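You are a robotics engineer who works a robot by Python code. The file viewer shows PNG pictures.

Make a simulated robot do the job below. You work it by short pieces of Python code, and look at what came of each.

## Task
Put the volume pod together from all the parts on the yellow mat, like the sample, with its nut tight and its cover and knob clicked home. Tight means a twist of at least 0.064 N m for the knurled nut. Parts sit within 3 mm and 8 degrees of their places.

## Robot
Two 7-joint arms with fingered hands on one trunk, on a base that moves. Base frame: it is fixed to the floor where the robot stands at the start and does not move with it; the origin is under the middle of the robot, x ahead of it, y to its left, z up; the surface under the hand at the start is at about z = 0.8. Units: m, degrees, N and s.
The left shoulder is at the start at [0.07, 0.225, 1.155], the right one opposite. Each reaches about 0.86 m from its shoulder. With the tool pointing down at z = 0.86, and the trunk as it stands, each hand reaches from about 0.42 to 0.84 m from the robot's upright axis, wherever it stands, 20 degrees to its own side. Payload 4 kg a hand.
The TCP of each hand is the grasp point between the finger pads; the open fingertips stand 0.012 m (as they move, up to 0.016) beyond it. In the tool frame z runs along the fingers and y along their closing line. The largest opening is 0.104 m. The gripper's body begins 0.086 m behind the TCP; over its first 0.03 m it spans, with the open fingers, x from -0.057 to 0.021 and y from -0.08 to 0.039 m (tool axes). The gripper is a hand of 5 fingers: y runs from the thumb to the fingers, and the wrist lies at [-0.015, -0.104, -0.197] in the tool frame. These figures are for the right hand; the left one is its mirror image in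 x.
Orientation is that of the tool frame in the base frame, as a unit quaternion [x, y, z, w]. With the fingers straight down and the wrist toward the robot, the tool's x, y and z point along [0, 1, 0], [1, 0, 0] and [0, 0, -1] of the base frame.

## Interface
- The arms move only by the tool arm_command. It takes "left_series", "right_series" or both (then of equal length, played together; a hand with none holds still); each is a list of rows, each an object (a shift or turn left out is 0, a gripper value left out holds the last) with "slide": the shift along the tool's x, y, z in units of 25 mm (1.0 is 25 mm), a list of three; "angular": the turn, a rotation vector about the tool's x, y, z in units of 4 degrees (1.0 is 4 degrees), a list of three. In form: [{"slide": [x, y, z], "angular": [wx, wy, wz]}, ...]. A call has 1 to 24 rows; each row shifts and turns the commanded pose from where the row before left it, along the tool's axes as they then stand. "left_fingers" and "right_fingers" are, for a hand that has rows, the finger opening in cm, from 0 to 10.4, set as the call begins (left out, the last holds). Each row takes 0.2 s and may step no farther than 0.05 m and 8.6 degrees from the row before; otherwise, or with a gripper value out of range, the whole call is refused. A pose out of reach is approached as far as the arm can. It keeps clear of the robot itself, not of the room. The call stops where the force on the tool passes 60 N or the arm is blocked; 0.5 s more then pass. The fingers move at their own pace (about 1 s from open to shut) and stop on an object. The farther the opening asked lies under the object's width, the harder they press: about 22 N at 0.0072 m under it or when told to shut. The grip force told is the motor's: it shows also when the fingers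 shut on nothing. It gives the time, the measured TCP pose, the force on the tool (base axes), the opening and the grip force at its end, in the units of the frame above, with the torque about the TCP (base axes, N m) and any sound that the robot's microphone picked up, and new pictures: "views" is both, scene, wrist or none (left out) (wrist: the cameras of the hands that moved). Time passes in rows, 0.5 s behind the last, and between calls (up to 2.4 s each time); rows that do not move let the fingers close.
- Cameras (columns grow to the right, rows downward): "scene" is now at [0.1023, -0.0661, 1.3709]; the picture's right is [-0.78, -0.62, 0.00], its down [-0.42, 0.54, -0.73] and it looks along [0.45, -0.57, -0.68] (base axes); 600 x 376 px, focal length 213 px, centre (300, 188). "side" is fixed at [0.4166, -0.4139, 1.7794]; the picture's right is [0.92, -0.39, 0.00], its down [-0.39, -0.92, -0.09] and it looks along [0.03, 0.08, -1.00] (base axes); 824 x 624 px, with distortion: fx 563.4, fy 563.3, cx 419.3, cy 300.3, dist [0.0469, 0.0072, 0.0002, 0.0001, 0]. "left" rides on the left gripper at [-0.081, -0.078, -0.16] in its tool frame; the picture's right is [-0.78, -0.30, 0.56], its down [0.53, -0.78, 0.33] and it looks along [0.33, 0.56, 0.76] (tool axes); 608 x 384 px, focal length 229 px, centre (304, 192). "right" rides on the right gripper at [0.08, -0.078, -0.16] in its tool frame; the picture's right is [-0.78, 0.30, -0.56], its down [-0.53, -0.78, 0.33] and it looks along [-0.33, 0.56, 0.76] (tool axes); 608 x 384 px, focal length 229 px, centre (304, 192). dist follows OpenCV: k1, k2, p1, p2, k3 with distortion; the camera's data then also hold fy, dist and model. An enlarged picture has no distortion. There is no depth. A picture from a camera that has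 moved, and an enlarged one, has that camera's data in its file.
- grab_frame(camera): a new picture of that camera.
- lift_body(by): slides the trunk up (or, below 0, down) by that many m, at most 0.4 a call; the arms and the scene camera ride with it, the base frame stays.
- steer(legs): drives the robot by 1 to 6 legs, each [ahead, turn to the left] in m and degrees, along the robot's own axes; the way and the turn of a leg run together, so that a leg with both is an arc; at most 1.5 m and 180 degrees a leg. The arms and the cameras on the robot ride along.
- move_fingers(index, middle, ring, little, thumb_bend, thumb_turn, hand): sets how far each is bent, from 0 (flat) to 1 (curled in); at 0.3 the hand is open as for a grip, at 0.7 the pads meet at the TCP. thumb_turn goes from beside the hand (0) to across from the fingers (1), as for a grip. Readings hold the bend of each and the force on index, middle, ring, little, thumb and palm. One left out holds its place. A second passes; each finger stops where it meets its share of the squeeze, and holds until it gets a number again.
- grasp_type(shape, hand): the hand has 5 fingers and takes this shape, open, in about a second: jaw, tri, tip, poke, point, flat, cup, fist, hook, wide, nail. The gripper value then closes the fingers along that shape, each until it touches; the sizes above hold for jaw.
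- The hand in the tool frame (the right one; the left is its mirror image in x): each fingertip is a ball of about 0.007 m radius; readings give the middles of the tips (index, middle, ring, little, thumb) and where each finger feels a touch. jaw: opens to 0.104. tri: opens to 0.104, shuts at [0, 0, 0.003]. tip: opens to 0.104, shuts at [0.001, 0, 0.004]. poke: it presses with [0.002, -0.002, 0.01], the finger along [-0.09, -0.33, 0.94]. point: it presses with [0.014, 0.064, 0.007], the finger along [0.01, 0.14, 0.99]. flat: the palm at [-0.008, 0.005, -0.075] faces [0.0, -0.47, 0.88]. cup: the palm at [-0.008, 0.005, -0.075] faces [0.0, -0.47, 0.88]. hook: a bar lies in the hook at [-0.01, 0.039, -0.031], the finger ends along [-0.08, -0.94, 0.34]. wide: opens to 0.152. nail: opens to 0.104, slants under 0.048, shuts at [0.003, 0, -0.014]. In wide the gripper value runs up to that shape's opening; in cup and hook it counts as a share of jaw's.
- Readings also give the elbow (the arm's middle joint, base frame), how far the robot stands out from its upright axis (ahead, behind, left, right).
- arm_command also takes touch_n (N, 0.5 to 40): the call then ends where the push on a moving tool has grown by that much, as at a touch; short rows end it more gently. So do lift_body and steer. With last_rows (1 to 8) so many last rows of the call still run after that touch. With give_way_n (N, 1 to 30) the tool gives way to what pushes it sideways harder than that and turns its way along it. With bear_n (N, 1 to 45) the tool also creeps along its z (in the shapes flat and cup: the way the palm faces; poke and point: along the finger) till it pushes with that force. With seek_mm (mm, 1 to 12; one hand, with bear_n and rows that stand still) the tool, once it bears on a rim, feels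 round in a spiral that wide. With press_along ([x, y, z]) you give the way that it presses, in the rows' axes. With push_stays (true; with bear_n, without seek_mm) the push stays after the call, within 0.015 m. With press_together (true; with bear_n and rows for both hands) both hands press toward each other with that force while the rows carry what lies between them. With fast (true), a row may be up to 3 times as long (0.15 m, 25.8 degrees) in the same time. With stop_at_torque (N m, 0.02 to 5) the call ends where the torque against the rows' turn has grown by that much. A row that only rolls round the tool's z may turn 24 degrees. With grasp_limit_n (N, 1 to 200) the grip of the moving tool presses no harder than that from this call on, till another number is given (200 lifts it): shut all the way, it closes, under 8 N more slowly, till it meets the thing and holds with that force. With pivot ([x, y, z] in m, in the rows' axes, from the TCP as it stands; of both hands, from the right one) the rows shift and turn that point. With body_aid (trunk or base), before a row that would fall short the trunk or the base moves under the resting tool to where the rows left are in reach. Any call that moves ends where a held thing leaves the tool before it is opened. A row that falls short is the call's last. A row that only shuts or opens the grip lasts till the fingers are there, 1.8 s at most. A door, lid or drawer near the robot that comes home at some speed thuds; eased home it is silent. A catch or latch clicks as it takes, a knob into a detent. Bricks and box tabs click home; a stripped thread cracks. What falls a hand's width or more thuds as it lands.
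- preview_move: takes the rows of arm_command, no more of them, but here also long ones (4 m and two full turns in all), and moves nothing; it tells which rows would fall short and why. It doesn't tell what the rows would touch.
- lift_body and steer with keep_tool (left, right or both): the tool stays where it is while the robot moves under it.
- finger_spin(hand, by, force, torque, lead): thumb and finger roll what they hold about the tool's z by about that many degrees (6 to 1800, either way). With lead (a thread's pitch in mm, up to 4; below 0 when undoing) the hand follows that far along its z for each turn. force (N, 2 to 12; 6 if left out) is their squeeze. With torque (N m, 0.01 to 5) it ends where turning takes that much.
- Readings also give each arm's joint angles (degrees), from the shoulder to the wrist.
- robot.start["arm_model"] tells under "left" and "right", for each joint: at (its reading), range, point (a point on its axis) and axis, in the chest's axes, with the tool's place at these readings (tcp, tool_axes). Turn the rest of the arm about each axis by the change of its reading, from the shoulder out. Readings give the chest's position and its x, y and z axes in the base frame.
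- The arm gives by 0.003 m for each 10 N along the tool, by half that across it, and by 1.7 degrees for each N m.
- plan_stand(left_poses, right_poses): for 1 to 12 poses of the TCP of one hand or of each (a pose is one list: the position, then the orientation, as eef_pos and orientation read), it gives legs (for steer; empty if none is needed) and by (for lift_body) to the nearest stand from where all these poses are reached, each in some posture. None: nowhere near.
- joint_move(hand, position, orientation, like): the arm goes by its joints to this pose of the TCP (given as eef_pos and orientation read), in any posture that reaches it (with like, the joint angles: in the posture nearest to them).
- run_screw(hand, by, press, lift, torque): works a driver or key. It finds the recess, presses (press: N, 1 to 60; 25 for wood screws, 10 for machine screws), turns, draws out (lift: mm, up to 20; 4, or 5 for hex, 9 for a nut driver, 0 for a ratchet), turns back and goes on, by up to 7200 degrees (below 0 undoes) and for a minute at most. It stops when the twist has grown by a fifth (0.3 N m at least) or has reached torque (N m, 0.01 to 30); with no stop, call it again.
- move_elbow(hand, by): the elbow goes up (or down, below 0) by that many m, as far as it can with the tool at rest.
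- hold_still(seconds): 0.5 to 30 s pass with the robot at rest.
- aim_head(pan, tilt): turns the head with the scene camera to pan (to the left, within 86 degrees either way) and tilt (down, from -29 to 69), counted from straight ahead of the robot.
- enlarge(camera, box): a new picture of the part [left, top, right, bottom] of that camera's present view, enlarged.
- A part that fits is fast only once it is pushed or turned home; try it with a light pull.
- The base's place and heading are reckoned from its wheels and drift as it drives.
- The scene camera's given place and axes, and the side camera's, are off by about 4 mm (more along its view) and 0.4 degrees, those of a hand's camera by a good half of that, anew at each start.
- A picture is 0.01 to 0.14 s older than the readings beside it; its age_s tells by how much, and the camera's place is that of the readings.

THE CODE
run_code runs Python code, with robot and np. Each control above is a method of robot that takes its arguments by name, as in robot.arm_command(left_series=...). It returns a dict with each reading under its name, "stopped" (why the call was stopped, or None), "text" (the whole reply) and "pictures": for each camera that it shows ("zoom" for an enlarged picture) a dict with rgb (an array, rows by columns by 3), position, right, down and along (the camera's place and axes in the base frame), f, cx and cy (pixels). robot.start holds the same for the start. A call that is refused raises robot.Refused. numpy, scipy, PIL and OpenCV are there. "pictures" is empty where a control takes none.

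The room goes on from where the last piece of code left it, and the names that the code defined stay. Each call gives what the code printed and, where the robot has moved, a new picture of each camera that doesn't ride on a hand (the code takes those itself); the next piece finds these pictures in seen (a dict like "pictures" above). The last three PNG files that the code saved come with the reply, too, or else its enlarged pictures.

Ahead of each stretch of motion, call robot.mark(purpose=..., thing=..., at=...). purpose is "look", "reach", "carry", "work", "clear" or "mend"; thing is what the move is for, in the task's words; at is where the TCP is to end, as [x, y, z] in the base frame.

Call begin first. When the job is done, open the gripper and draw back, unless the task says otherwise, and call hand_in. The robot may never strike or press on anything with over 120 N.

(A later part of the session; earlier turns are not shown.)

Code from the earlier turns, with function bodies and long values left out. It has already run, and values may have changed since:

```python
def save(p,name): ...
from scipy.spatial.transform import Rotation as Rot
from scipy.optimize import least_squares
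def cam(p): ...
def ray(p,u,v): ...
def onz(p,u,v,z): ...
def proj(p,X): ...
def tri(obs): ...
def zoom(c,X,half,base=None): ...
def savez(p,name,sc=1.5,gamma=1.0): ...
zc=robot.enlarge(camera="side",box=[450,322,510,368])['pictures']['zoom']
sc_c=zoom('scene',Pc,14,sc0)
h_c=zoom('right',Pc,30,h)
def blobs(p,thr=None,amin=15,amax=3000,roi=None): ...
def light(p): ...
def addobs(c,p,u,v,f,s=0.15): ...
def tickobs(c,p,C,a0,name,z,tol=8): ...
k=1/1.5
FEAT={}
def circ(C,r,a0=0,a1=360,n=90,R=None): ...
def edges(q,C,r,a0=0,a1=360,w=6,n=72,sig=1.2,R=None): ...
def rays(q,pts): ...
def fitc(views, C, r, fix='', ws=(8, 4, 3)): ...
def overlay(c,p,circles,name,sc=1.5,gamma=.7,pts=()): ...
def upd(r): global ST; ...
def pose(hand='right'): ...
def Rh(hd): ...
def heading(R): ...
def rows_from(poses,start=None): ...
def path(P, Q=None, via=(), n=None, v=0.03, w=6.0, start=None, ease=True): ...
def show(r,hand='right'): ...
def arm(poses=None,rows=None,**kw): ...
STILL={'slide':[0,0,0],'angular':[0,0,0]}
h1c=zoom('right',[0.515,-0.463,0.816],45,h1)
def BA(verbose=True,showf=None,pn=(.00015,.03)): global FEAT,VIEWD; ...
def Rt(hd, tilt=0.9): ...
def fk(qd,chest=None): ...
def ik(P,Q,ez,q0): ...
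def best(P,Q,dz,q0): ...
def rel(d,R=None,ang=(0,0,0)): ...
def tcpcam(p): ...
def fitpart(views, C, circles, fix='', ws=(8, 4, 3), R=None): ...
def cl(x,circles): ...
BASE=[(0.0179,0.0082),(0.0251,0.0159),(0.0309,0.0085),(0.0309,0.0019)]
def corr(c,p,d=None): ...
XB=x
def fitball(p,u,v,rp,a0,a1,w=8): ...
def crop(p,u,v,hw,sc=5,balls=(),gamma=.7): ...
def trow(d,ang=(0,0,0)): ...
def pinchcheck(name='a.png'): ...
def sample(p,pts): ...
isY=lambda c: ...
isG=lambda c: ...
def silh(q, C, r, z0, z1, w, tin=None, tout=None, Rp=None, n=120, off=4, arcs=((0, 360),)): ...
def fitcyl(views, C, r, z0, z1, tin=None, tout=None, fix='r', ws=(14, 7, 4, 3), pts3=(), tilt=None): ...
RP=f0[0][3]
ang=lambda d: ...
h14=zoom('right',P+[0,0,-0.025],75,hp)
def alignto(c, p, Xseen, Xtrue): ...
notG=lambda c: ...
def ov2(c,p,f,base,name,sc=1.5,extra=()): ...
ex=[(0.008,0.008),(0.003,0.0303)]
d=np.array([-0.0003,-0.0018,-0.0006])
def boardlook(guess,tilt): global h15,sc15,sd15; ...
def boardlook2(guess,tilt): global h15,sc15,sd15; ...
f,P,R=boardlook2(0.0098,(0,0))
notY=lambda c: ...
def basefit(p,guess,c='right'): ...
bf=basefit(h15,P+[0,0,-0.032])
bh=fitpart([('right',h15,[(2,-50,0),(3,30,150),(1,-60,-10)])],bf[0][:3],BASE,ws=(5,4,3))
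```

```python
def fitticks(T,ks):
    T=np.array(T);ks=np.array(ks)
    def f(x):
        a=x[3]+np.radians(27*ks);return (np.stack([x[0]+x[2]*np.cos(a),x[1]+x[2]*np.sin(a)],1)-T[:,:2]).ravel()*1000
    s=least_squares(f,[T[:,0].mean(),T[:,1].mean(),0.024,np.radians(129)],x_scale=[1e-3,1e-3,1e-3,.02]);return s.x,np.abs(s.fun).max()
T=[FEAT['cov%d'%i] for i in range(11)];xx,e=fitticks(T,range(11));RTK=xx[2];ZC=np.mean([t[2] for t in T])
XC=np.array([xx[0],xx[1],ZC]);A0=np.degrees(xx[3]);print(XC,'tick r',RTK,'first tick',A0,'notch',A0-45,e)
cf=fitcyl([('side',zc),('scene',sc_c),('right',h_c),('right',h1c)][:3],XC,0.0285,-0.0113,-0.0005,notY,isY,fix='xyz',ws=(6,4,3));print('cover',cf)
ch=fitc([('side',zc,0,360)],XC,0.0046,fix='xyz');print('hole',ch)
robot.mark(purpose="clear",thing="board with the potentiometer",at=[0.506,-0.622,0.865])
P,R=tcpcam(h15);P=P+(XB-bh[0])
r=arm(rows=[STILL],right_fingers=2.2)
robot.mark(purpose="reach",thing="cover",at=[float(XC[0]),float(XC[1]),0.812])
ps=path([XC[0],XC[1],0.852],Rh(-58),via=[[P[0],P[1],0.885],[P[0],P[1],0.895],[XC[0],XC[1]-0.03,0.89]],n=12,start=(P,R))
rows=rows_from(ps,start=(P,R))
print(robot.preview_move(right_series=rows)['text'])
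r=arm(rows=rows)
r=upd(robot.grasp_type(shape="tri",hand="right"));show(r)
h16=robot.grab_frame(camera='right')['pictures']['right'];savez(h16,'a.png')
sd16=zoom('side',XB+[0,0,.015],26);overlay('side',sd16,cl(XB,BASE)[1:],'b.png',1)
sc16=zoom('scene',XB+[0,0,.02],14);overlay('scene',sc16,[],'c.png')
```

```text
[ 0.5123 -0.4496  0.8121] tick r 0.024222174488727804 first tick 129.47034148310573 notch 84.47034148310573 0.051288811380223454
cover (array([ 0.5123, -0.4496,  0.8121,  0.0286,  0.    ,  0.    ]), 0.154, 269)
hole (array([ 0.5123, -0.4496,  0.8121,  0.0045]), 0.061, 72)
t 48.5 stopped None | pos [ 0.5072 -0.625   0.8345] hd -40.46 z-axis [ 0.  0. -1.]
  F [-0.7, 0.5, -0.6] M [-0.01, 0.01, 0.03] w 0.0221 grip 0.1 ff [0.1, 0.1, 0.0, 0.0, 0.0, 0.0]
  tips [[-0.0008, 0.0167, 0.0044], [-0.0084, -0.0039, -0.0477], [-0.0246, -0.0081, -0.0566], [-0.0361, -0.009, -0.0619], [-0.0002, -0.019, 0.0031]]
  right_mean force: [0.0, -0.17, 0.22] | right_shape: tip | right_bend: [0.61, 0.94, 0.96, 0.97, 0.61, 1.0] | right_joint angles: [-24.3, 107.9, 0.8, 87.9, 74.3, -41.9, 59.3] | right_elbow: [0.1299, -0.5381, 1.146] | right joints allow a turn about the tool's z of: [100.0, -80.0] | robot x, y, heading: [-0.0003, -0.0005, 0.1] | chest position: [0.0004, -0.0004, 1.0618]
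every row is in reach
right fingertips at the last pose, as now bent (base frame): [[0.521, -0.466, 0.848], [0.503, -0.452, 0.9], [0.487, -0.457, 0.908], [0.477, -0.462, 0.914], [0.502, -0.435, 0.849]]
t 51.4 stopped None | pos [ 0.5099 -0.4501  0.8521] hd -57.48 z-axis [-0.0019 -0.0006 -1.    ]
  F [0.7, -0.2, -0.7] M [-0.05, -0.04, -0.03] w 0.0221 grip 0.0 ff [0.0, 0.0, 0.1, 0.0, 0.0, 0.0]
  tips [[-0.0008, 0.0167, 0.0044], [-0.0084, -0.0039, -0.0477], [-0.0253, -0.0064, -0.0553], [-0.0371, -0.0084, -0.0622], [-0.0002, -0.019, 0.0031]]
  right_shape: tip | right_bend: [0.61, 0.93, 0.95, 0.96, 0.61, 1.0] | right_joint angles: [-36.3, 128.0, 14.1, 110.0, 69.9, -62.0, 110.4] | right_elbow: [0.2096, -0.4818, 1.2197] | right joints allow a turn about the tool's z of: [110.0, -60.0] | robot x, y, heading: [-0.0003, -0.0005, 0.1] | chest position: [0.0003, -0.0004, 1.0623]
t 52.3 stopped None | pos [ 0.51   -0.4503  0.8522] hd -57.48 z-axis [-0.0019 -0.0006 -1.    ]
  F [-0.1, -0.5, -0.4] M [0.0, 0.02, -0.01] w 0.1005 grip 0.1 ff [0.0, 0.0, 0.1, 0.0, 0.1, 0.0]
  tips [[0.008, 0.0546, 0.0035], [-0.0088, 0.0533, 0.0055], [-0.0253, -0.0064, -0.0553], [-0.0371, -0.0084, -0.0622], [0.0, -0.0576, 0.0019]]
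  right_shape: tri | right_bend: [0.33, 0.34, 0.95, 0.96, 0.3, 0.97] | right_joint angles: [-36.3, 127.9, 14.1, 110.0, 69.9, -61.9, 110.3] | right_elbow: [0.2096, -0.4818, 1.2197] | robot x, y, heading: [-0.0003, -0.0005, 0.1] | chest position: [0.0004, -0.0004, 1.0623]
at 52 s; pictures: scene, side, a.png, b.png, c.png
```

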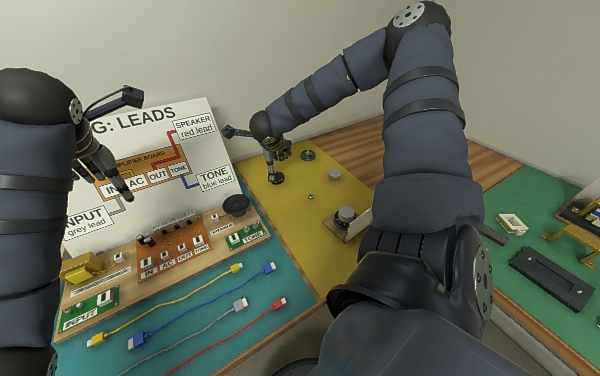

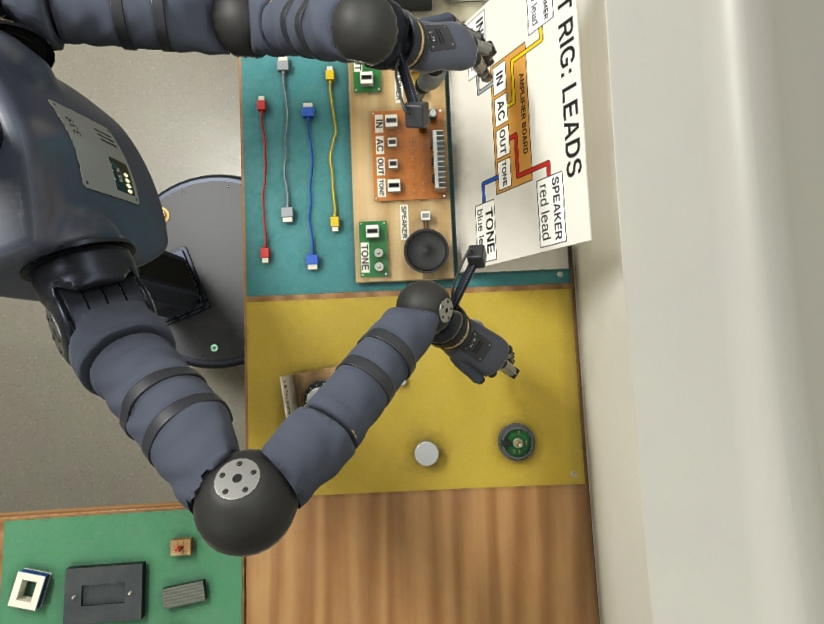

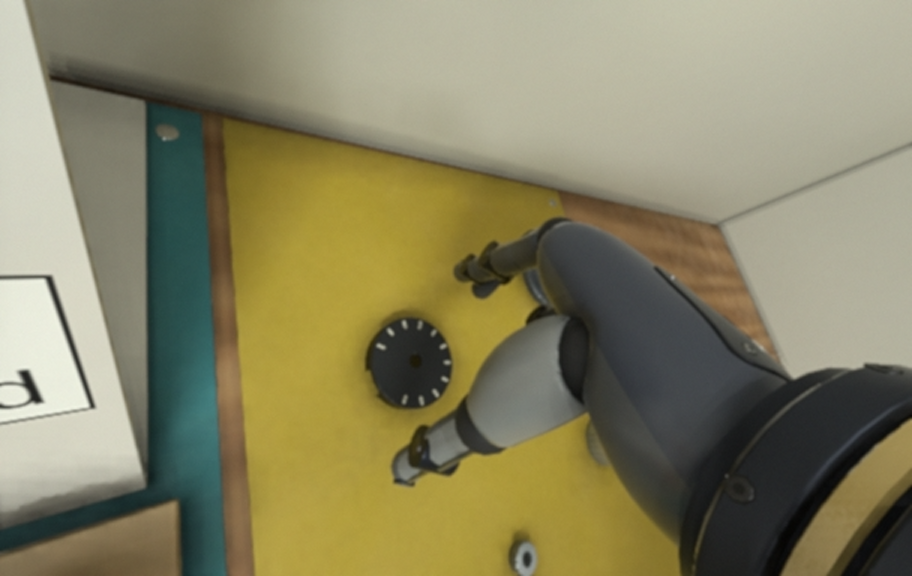

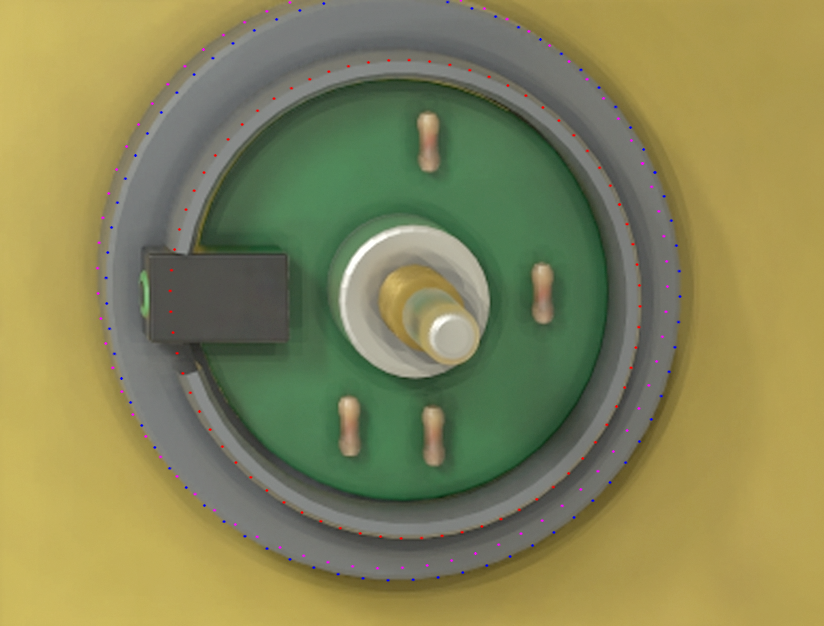

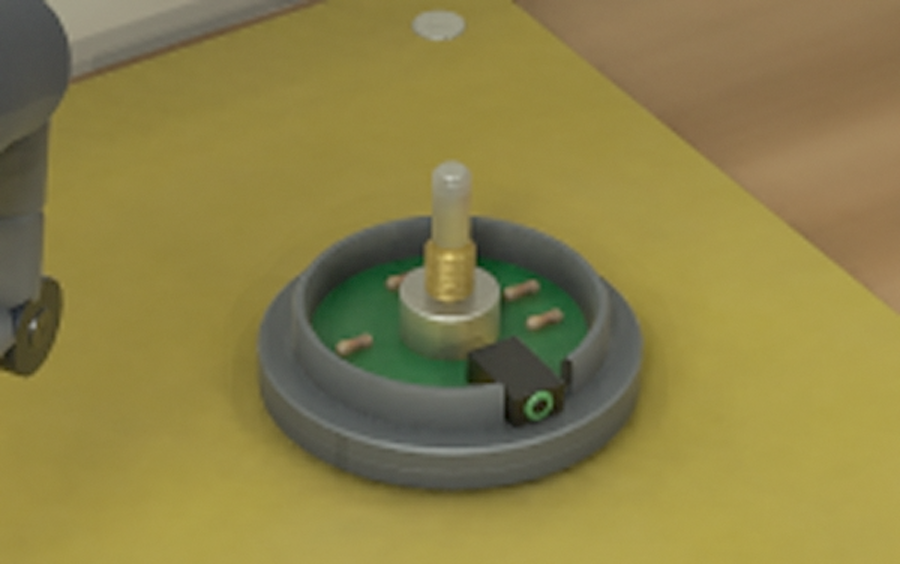

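```python
bb=fitpart([('side',sd16,[(1,-160,-20),(2,-150,10),(3,50,130)]),('scene',sc16,[(1,-130,20),(2,-130,-100),(2,0,30),(3,60,190)])],XB,BASE,ws=(5,4,3));print('base',bb,(bb[0]-XB)*1000)
ptop=fitc([('side',sd16,-150,20)],[XB[0],XB[1],XB[2]+0.0172],0.008,fix='z');print('pot top',ptop,(ptop[0][:3]-XB)*1000)
q1=corr('side',sd16);q2=corr('scene',sc16)
ST_,e=tri([(q1,449,337),(q2,451.5*k,172*k)]);print('shaft top',ST_,e,(ST_-XB)*1000)
bp=fitcyl([('side',sd16)],[XB[0],XB[1],XB[2]+0.0094],RP,None,0,isG,notG,fix='rz',ws=(6,4,3));print('pcb',(bp[0][:3]-XB)*1000,bp[1:])
a,b=[onz(q1,u,v,XB[2]+0.0152) for u,v in((287,254),(151,254))];print('jack',ang(b-a))
def coverpose(p,c,C,a0,tilt=True,tol=10):
    q=corr(c,p);U=[];K=[]
    for u,v,a in blobs(p):
        X=onz(q,u+.5,v+.5,C[2]);d=X[:2]-C[:2]
        if abs(np.linalg.norm(d)-RTK)>0.0045: continue
        kk=((np.degrees(np.arctan2(d[1],d[0]))-a0+20)%360-20)/27
        if abs(kk-round(kk))*27<tol and 0<=round(kk)<=10: U.append((u+.5,v+.5));K.append(int(round(kk)))
    return q,np.array(U),np.array(K)
def coverfit(sets,C,a0,tilt=False,fixz=False):
    def f(x):
        M=Rot.from_rotvec([x[4],x[5],0]).as_matrix() if tilt else np.eye(3);o=[]
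        for q,U,K in sets:
            a=np.radians(x[3]+27*K);X=np.stack([RTK*np.cos(a),RTK*np.sin(a),0*a],1)@M.T+x[:3]
            o.append(((proj(q,X)-U)/q['f']*np.linalg.norm(x[:3]-q['position'])*1000).ravel())
        if fixz: o.append([(x[2]-C[2])*1e5])
        return np.concatenate(o+[x[4:]*(0 if tilt else 1)])
    s=least_squares(f,[*C,a0,0,0],x_scale=[1e-3]*3+[1,.02,.02],loss='cauchy',f_scale=.1)
    return s.x,round(float(np.median(abs(s.fun))),3),[sorted(K.tolist()) for _,_,K in sets]
h16c=zoom('right',XC,58,h16);P,R=tcpcam(h16c)
cf=coverfit([coverpose(h16c,'right',XC,A0)],XC,A0);print('cover',cf,'in tool',R.inv().apply(cf[0][:3]-P)*1000,'tcp',P)
savez(h16c,'a.png',1.5,.6)
```

```text
base (array([ 0.5059, -0.6221,  0.8008]), 0.072, 155) [ 0.1528  0.0716 -0.1311]
pot top (array([ 0.5064, -0.6226,  0.8181,  0.008 ]), 0.016, 67) [ 0.6752 -0.4025 17.2   ]
shaft top [ 0.5063 -0.6222  0.8407] [np.float64(0.29), np.float64(0.29)] [ 0.5419 -0.0174 39.7977]
pcb [ 0.7913 -0.1426  9.4   ] (0.071, 56)
jack 156.82467786328772
cover (array([  0.5128,  -0.4496,   0.8132, 129.5035,   0.    ,   0.    ]), 0.013, [[0, 1, 2, 3, 4, 5, 6, 7, 8, 9, 10]]) in tool [ 0.9459  1.2558 39.2179] tcp [ 0.5114 -0.4489  0.8524]
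at 52 s; pictures: a.png
```

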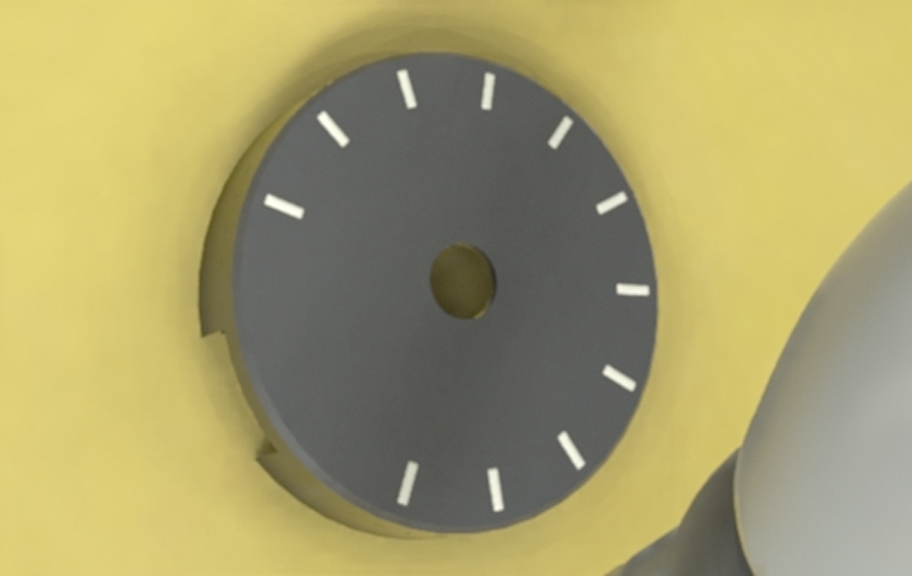

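```python
XB=bb[0].copy();XS=np.array([0.5064,-0.6224])
cz=cf[0][:3];Q=Rh(-58)
tg=np.array([cz[0],cz[1],cz[2]+0.0045])
ps=path(tg,Q,via=[[cz[0],cz[1],P[2]-0.01]],n=7,start=(P,R),ease=False)+[(tg-[0,0,0.001*i],Q) for i in range(1,7)]
r=arm(rows=rows_from(ps,start=(P,R)),right_fingers=6.6,touch_n=2.5)
hp=robot.grab_frame(camera='right')['pictures']['right'];P,R=tcpcam(hp);h17=zoom('right',P,85,hp)
cf=coverfit([coverpose(h17,'right',P+[0,0,0.0002],A0)],P,A0);print('cover',cf,'in tool',R.inv().apply(cf[0][:3]-P)*1000)
savez(h17,'a.png',1.5,.7)
```

```text
t 55.2 stopped None | pos [ 0.5123 -0.4503  0.8125] hd -58.06 z-axis [ 0.0038  0.0011 -1.    ]
  F [1.0, -0.6, 1.6] M [-0.03, -0.03, 0.04] w 0.0663 grip 0.1 ff [0.1, 1.7, 0.0, 0.0, 0.0, 0.0]
  tips [[0.0095, 0.0399, 0.0042], [-0.0084, 0.0401, 0.0043], [-0.0253, -0.0064, -0.0553], [-0.0364, -0.009, -0.0629], [0.0001, -0.0405, 0.0023]]
  right_shape: tri | right_bend: [0.44, 0.45, 0.95, 0.96, 0.45, 0.99] | right_touch: [-, [-0.013, 0.0399, 0.0118], -, -, -] | right_joint angles: [-43.2, 128.1, 14.9, 108.9, 64.9, -59.3, 116.1] | right_elbow: [0.2285, -0.4817, 1.2005] | right joints allow a turn about the tool's z of: [100.0, -50.0] | robot x, y, heading: [-0.0003, -0.0005, 0.1] | chest position: [0.0002, -0.0002, 1.0623]
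cover (array([  0.5128,  -0.4481,   0.812 , 129.5789,   0.    ,   0.    ]), 0.025, [[0, 1, 2, 4, 5, 6, 7, 8, 9, 10]]) in tool [-0.1785 -0.4501 -0.3138]
at 55 s; pictures: scene, side, a.png
```

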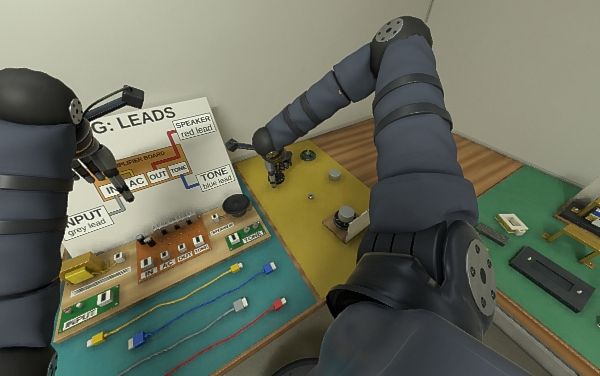

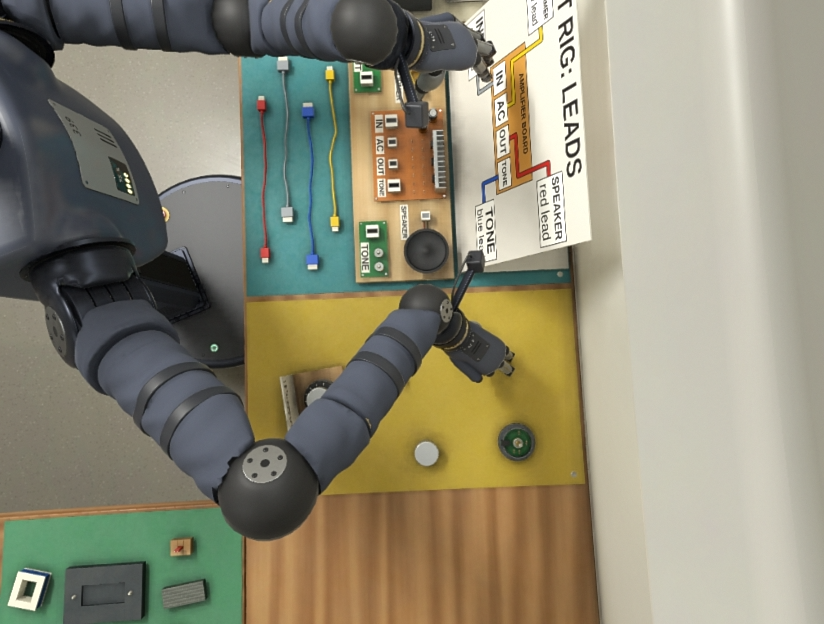

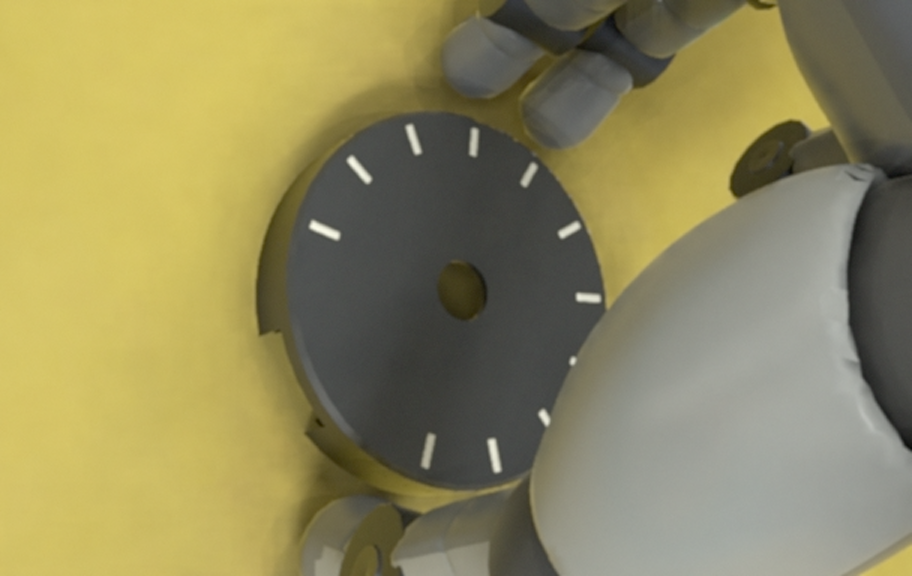

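```python
r=arm(rows=[trow([0,0,-0.0004]),STILL,STILL],right_fingers=4.5,grasp_limit_n=10)
hp=robot.grab_frame(camera='right')['pictures']['right'];P,R=tcpcam(hp);h18=zoom('right',P,85,hp)
cf=coverfit([coverpose(h18,'right',P,A0)],P,A0,tilt=True);offC=R.inv().apply(cf[0][:3]-P);print('cover',cf,'in tool',offC*1000,np.degrees(cf[0][4:]))
savez(h18,'a.png',1.5,.7)
```

```text
t 56.6 stopped None | pos [ 0.5124 -0.4517  0.8113] hd -58.09 z-axis [ 0.0033  0.003  -1.    ]
  F [0.0, 0.4, 3.3] M [-0.02, -0.03, -0.01] w 0.05 grip 10.0 ff [5.8, 5.1, 0.1, 0.0, 9.2, 0.1]
  tips [[0.0089, 0.0327, 0.0038], [-0.009, 0.033, 0.0036], [-0.0253, -0.0078, -0.0626], [-0.0358, -0.0071, -0.0685], [0.0004, -0.0322, 0.0034]]
  right_mean force: [-0.33, -0.06, 2.76] | right_shape: tri | right_bend: [0.5, 0.5, 1.0, 1.0, 0.51, 1.0] | right_touch: [[0.0094, 0.0303, 0.0057], [-0.0081, 0.0294, 0.0038], -, -, [0.0003, -0.0275, 0.0029]] | right_joint angles: [-43.3, 128.0, 14.9, 108.8, 64.9, -59.2, 116.1] | right_elbow: [0.2285, -0.4817, 1.2005] | right joints allow a turn about the tool's z of: [100.0, -50.0] | robot x, y, heading: [-0.0003, -0.0005, 0.1] | chest position: [0.0001, -0.0001, 1.0623]
cover (array([  0.5141,  -0.4515,   0.8108, 130.0874,  -0.0006,   0.0159]), 0.025, [[1, 4, 5, 6, 7, 8, 9, 10]]) in tool [-1.2718  1.8369  0.1305] [-0.034   0.9106]
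at 57 s; pictures: scene, side, a.png
```

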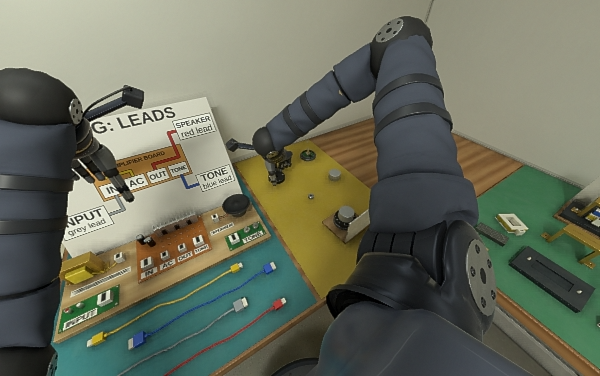

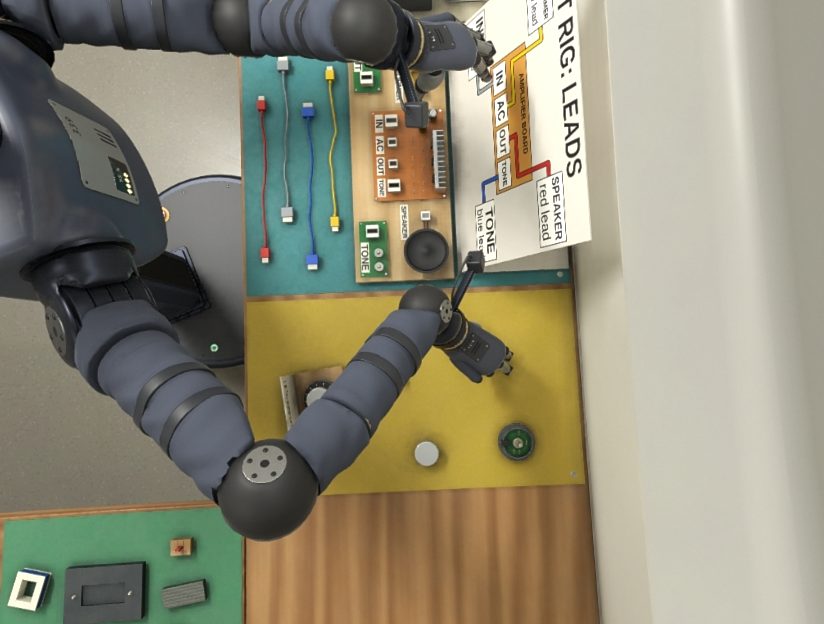

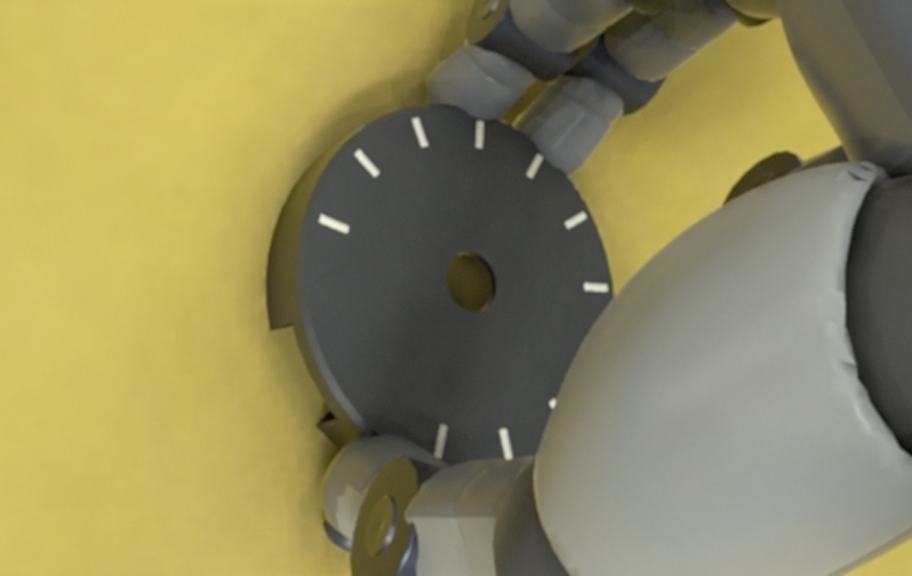

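```python
def keep(s,ks): q,U,K=s;m=np.isin(K,ks);return q,U[m],K[m]
cf=coverfit([keep(coverpose(h18,'right',P,A0),range(5,11))],P,A0);offC=R.inv().apply(cf[0][:3]-P);print(cf,offC*1000)
dpsi=158.3-(cf[0][3]-45);Q=Rh(heading(R)+dpsi);print(heading(Q))
Cw=np.array([XC[0],XC[1],XC[2]])+R.apply(offC-np.array([-0.00018,-0.00045,-0.0003]))*[1,1,0]
P0=Cw-R.apply(offC);tg=np.array([XS[0],XS[1],0.847])-Q.apply(offC)
robot.mark(purpose="carry",thing="cover",at=[float(tg[0]),float(tg[1]),0.822])
ps=path(tg,Q,via=[[P0[0],P0[1],0.86],[P0[0],P0[1],0.885],[tg[0],tg[1],0.895],[tg[0],tg[1],0.88]],n=17,start=(P0,R))
for a,_ in ps: print(a,round(np.linalg.norm(a[:2]-tg[:2]),3))
rows=rows_from(ps,start=(P0,R));print(robot.preview_move(right_series=rows)['text'])
r=arm(rows=rows)
hp=robot.grab_frame(camera='right')['pictures']['right'];P,R=tcpcam(hp);h19=zoom('right',P+[0,0,-0.018],100,hp);savez(h19,'a.png',1.5,.7)
sc19=zoom('scene',XB+[0,0,.028],16);overlay('scene',sc19,cl(XB,BASE)[1:],'b.png')
sd19=zoom('side',XB+[0,0,.03],32);overlay('side',sd19,cl(XB,BASE)[1:],'c.png',1)
```

```text
(array([  0.5142,  -0.451 ,   0.8113, 130.1967,   0.    ,   0.    ]), 0.022, [[5, 6, 7, 8, 9, 10]]) [-0.9503  1.3784 -0.4285]
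15.026407177508831
[ 0.5127 -0.4499  0.8191] 0.172
[ 0.5127 -0.4505  0.8288] 0.171
[ 0.5126 -0.4533  0.8402] 0.169
[ 0.5122 -0.4602  0.8516] 0.162
[ 0.5117 -0.4715  0.8611] 0.15
[ 0.5111 -0.4857  0.8683] 0.136
[ 0.5103 -0.5016  0.8736] 0.12
[ 0.5096 -0.5183  0.8774] 0.104
[ 0.5088 -0.5355  0.8799] 0.086
[ 0.508  -0.5526  0.8813] 0.069
[ 0.5072 -0.5693  0.8815] 0.053
[ 0.5065 -0.5852  0.8803] 0.037
[ 0.5058 -0.5997  0.8775] 0.022
[ 0.5053 -0.612   0.8722] 0.01
[ 0.5049 -0.6196  0.8634] 0.002
[ 0.5048 -0.6217  0.854 ] 0.0
[ 0.5048 -0.6218  0.8466] 0.0
every row is in reach
right fingertips at the last pose, as now bent (base frame): [[0.534, -0.606, 0.842], [0.539, -0.623, 0.842], [0.505, -0.649, 0.909], [0.508, -0.66, 0.915], [0.474, -0.631, 0.843]]
t 60.5 stopped None | pos [ 0.506  -0.6246  0.8454] hd 14.95 z-axis [ 0.0016 -0.0012 -1.    ]
  F [0.8, 0.2, 0.1] M [-0.01, 0.02, 0.02] w 0.0499 grip 9.7 ff [3.9, 4.7, 0.0, 0.1, 8.6, 0.1]
  tips [[0.0089, 0.0327, 0.0038], [-0.009, 0.033, 0.0036], [-0.0258, -0.0052, -0.0655], [-0.037, -0.0058, -0.0702], [0.0004, -0.0322, 0.0034]]
  right_shape: tri | right_bend: [0.5, 0.5, 1.0, 1.0, 0.51, 1.0] | right_touch: [[0.0073, 0.0276, 0.0031], [-0.008, 0.0286, 0.0043], -, -, [0.0001, -0.0271, 0.0029]] | right_joint angles: [-38.5, 101.2, 20.7, 67.0, 132.5, -48.2, -47.2] | right_elbow: [0.1297, -0.5486, 1.1087] | right joints allow a turn about the tool's z of: [150.0, -30.0] | robot x, y, heading: [-0.0003, -0.0005, 0.1] | chest position: [0.0004, -0.0005, 1.0633]
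at 60 s; pictures: scene, side, a.png, b.png, c.png
```

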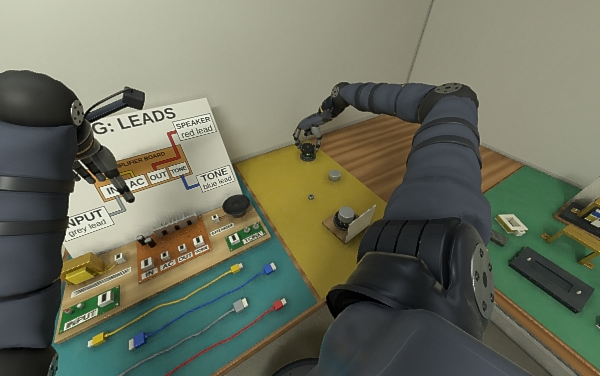

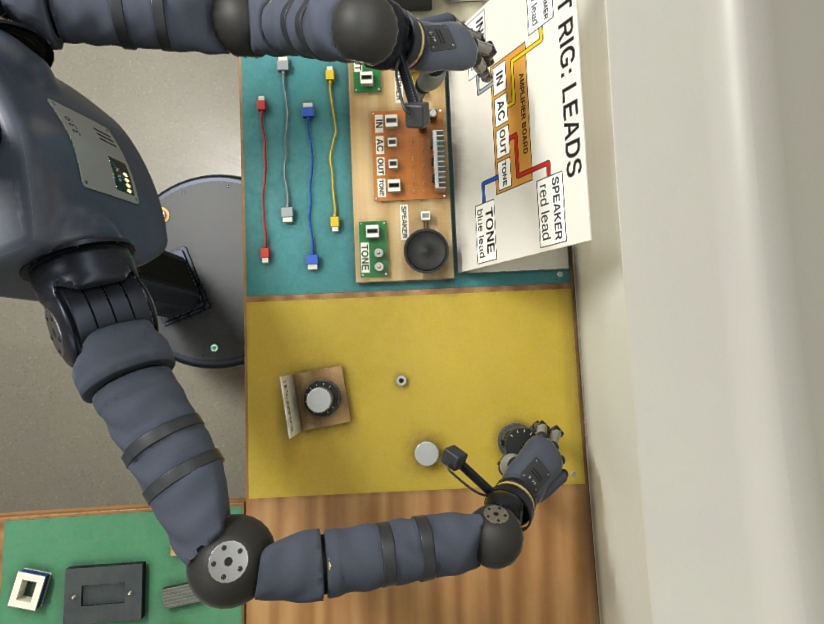

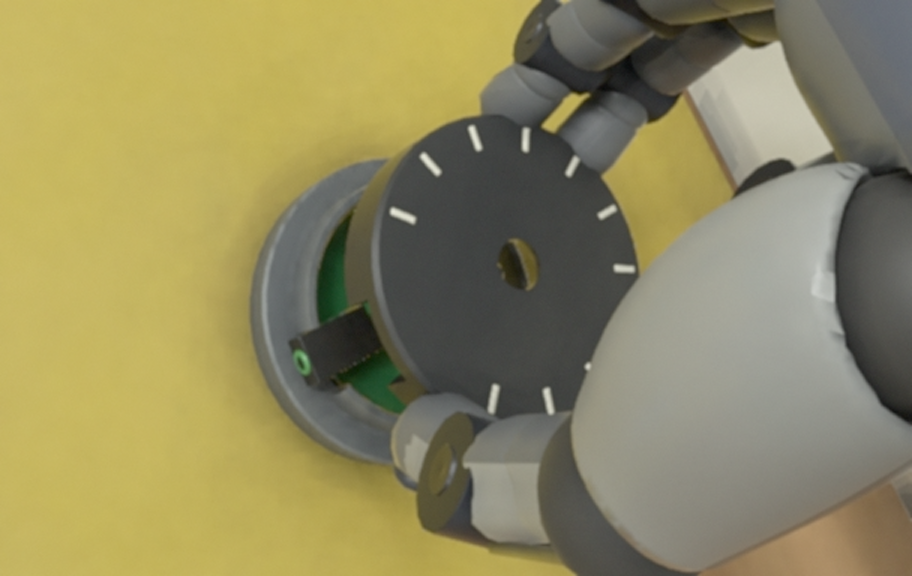

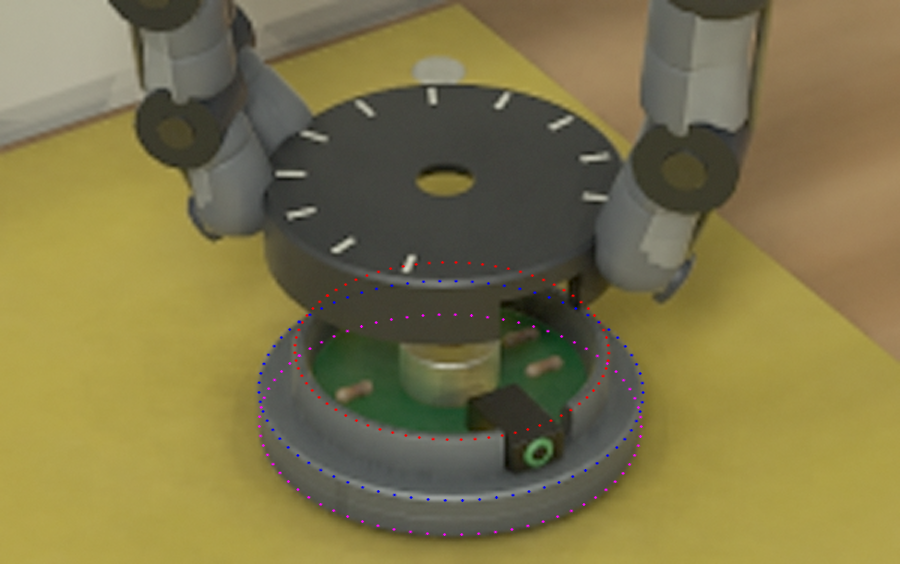

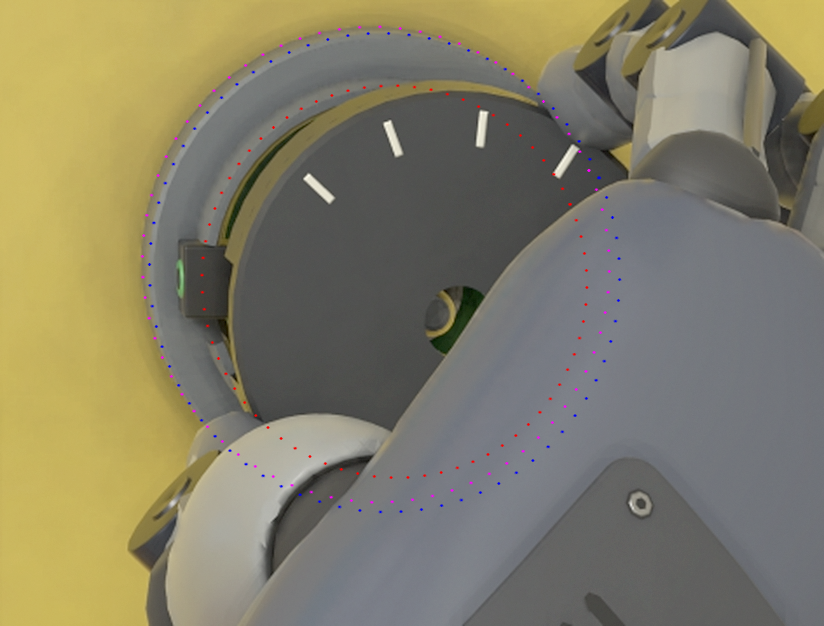

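```python
def coverlook(Cg,a0g,draw=True):
    global hC,scC,sdC
    scC=zoom('scene',XB+[0,0,(Cg[2]-XB[2])*.6],16);sdC=zoom('side',[XB[0],XB[1],Cg[2]-.008],32)
    hp=robot.grab_frame(camera='right')['pictures']['right'];P,R=tcpcam(hp);hC=zoom('right',P+[0,0,-0.008],90,hp)
    bs=fitcyl([('scene',scC)],XB,0.0309,0.0019,None,notY,isY,fix='zr',ws=(5,3))
    bd=fitcyl([('side',sdC)],XB,0.0309,0.0019,0.0085,notY,isY,fix='zr',ws=(5,3))
    print('base check scene',(bs[0][:3]-XB)*1000,bs[1:],'side',(bd[0][:3]-XB)*1000,bd[1:])
    S=[coverpose(scC,'scene',Cg,a0g),coverpose(sdC,'side',Cg,a0g)]
    f=coverfit(S,Cg,a0g,tilt=True);x=f[0]
    print('cover',f[1:],'rel base mm',(x[:3]-XB)*1000,'rel shaft',(x[:2]-XS)*1000,'notch %.1f'%(x[3]-45),'tilt',np.degrees(x[4:]))
    fh=coverfit([keep(coverpose(hC,'right',P+R.apply(offC),a0g),range(5,11))],P+R.apply(offC),a0g,tilt=True)
    print('hand: in tool',R.inv().apply(fh[0][:3]-P)*1000,'notch %.1f'%(fh[0][3]-45),'tilt',np.degrees(fh[0][4:]),fh[1:])
    if draw:
        ff=np.array([*x[:3],RTK,*x[4:]]);savez(hC,'a.png',1.5,.7)
        ov2('scene',scC,ff,cl(XB,BASE)[2:],'b.png',extra=[(0.0045,0)]);ov2('side',sdC,ff,cl(XB,BASE)[2:],'c.png',1,extra=[(0.0045,0)])
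    return x,P,R
xc,P,R=coverlook(np.array([XS[0]+0.0015,XS[1]-0.0005,0.8465]),203.3)
```

```text
base check scene [-1.2157  1.4521  0.    ] (0.131, 60) side [-0.1307  0.0821  0.    ] (0.035, 54)
cover (0.029, [[0, 1, 2, 3, 4, 5, 6, 7, 8, 9, 10], [7, 8, 9, 10]]) rel base mm [ 3.3267 -1.8242 45.2832] rel shaft [ 2.8062 -1.5617] notch 158.4 tilt [-1.1303  0.3842]
hand: in tool [-0.9932  1.6004 -0.4818] notch 158.2 tilt [-1.0435  0.4523] (0.012, [[5, 6, 7, 8, 9, 10]])
at 60 s; pictures: a.png, b.png, c.png
```

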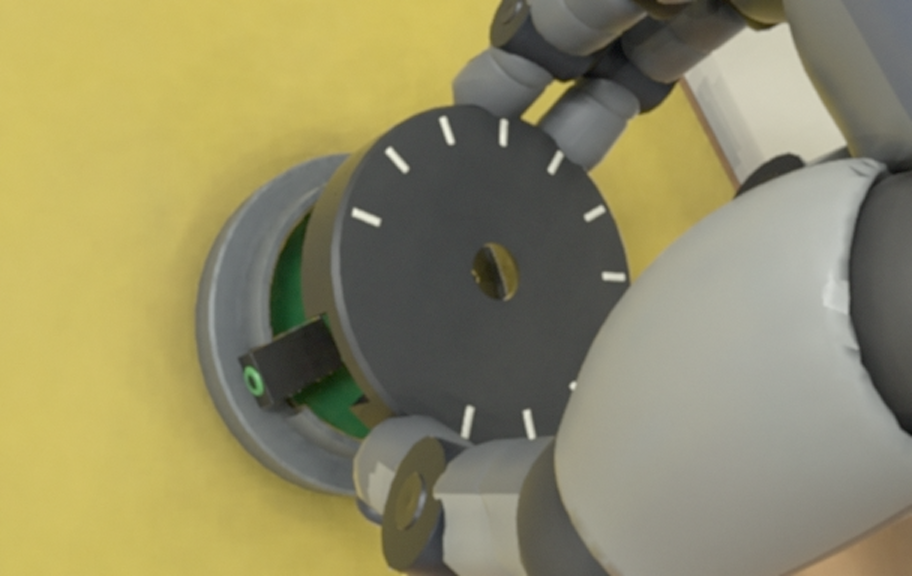

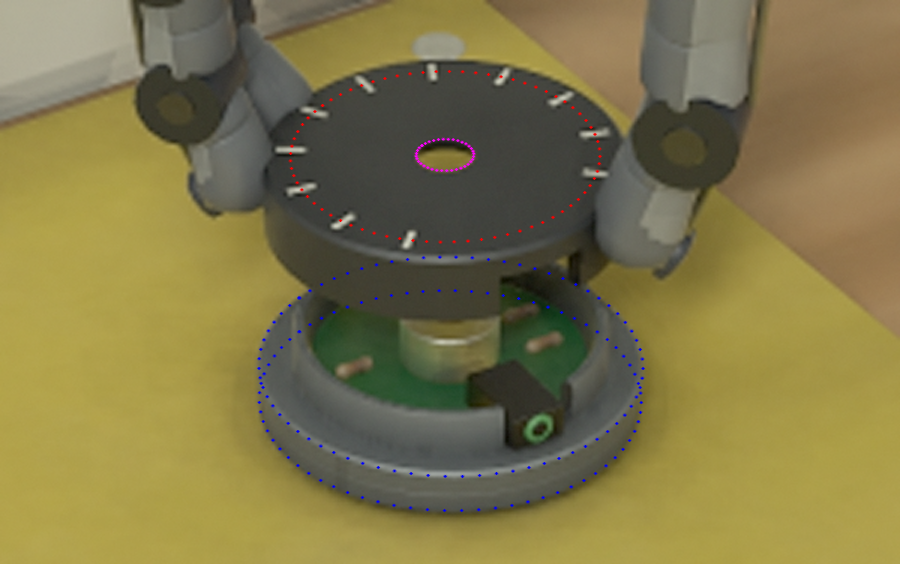

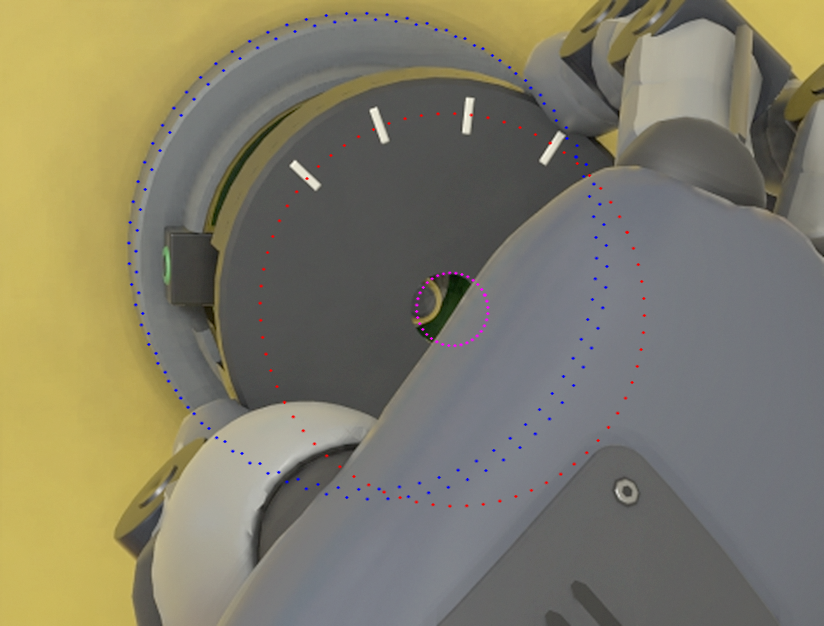

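```python
d=np.array([XS[0]-xc[0],XS[1]-xc[1],-0.0015]);w=R.inv().apply([-xc[4],-xc[5],0]);w=np.degrees(w)
r=arm(rows=[rel(d*.5,R,w*.5),rel(d*.5,R,w*.5)])
xc,P,R=coverlook(np.array([XS[0],XS[1],xc[2]-0.0015]),203.3)
```

```text
t 61.2 stopped None | pos [ 0.5025 -0.6214  0.8433] hd 14.95 z-axis [ 0.003   0.0204 -0.9998]
  F [1.1, 0.4, 0.2] M [-0.02, 0.04, -0.03] w 0.0499 grip 10.1 ff [4.7, 4.9, 0.0, 0.0, 9.2, 0.0]
  tips [[0.0077, 0.0319, 0.0039], [-0.009, 0.033, 0.0036], [-0.0249, -0.0045, -0.0661], [-0.0379, -0.0058, -0.0707], [0.001, -0.0318, 0.0034]]
  right_shape: tri | right_bend: [0.5, 0.5, 1.0, 1.0, 0.51, 0.99] | right_touch: [[0.0057, 0.028, 0.0036], [-0.0076, 0.0276, 0.0047], -, -, [0.0013, -0.0266, 0.0029]] | right_joint angles: [-38.2, 100.3, 20.8, 67.1, 132.9, -48.8, -47.3] | right_elbow: [0.1258, -0.5489, 1.1048] | right joints allow a turn about the tool's z of: [160.0, -30.0] | robot x, y, heading: [-0.0003, -0.0005, 0.1] | chest position: [0.0003, -0.0005, 1.0633]
base check scene [-1.1403  1.5842  0.    ] (0.158, 58) side [-0.1162  0.0849  0.    ] (0.039, 50)
cover (0.036, [[0, 1, 2, 3, 4, 5, 6, 7, 8, 9, 10], [7, 8, 9, 10]]) rel base mm [-1.4036  0.565  43.4381] rel shaft [-1.9241  0.8275] notch 156.5 tilt [1.5269 0.6463]
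hand: in tool [-0.8401  1.0471 -0.6106] notch 156.4 tilt [1.8016 0.6963] (0.011, [[5, 6, 7, 8, 9, 10]])
at 61 s; pictures: scene, side, a.png, b.png, c.png
```

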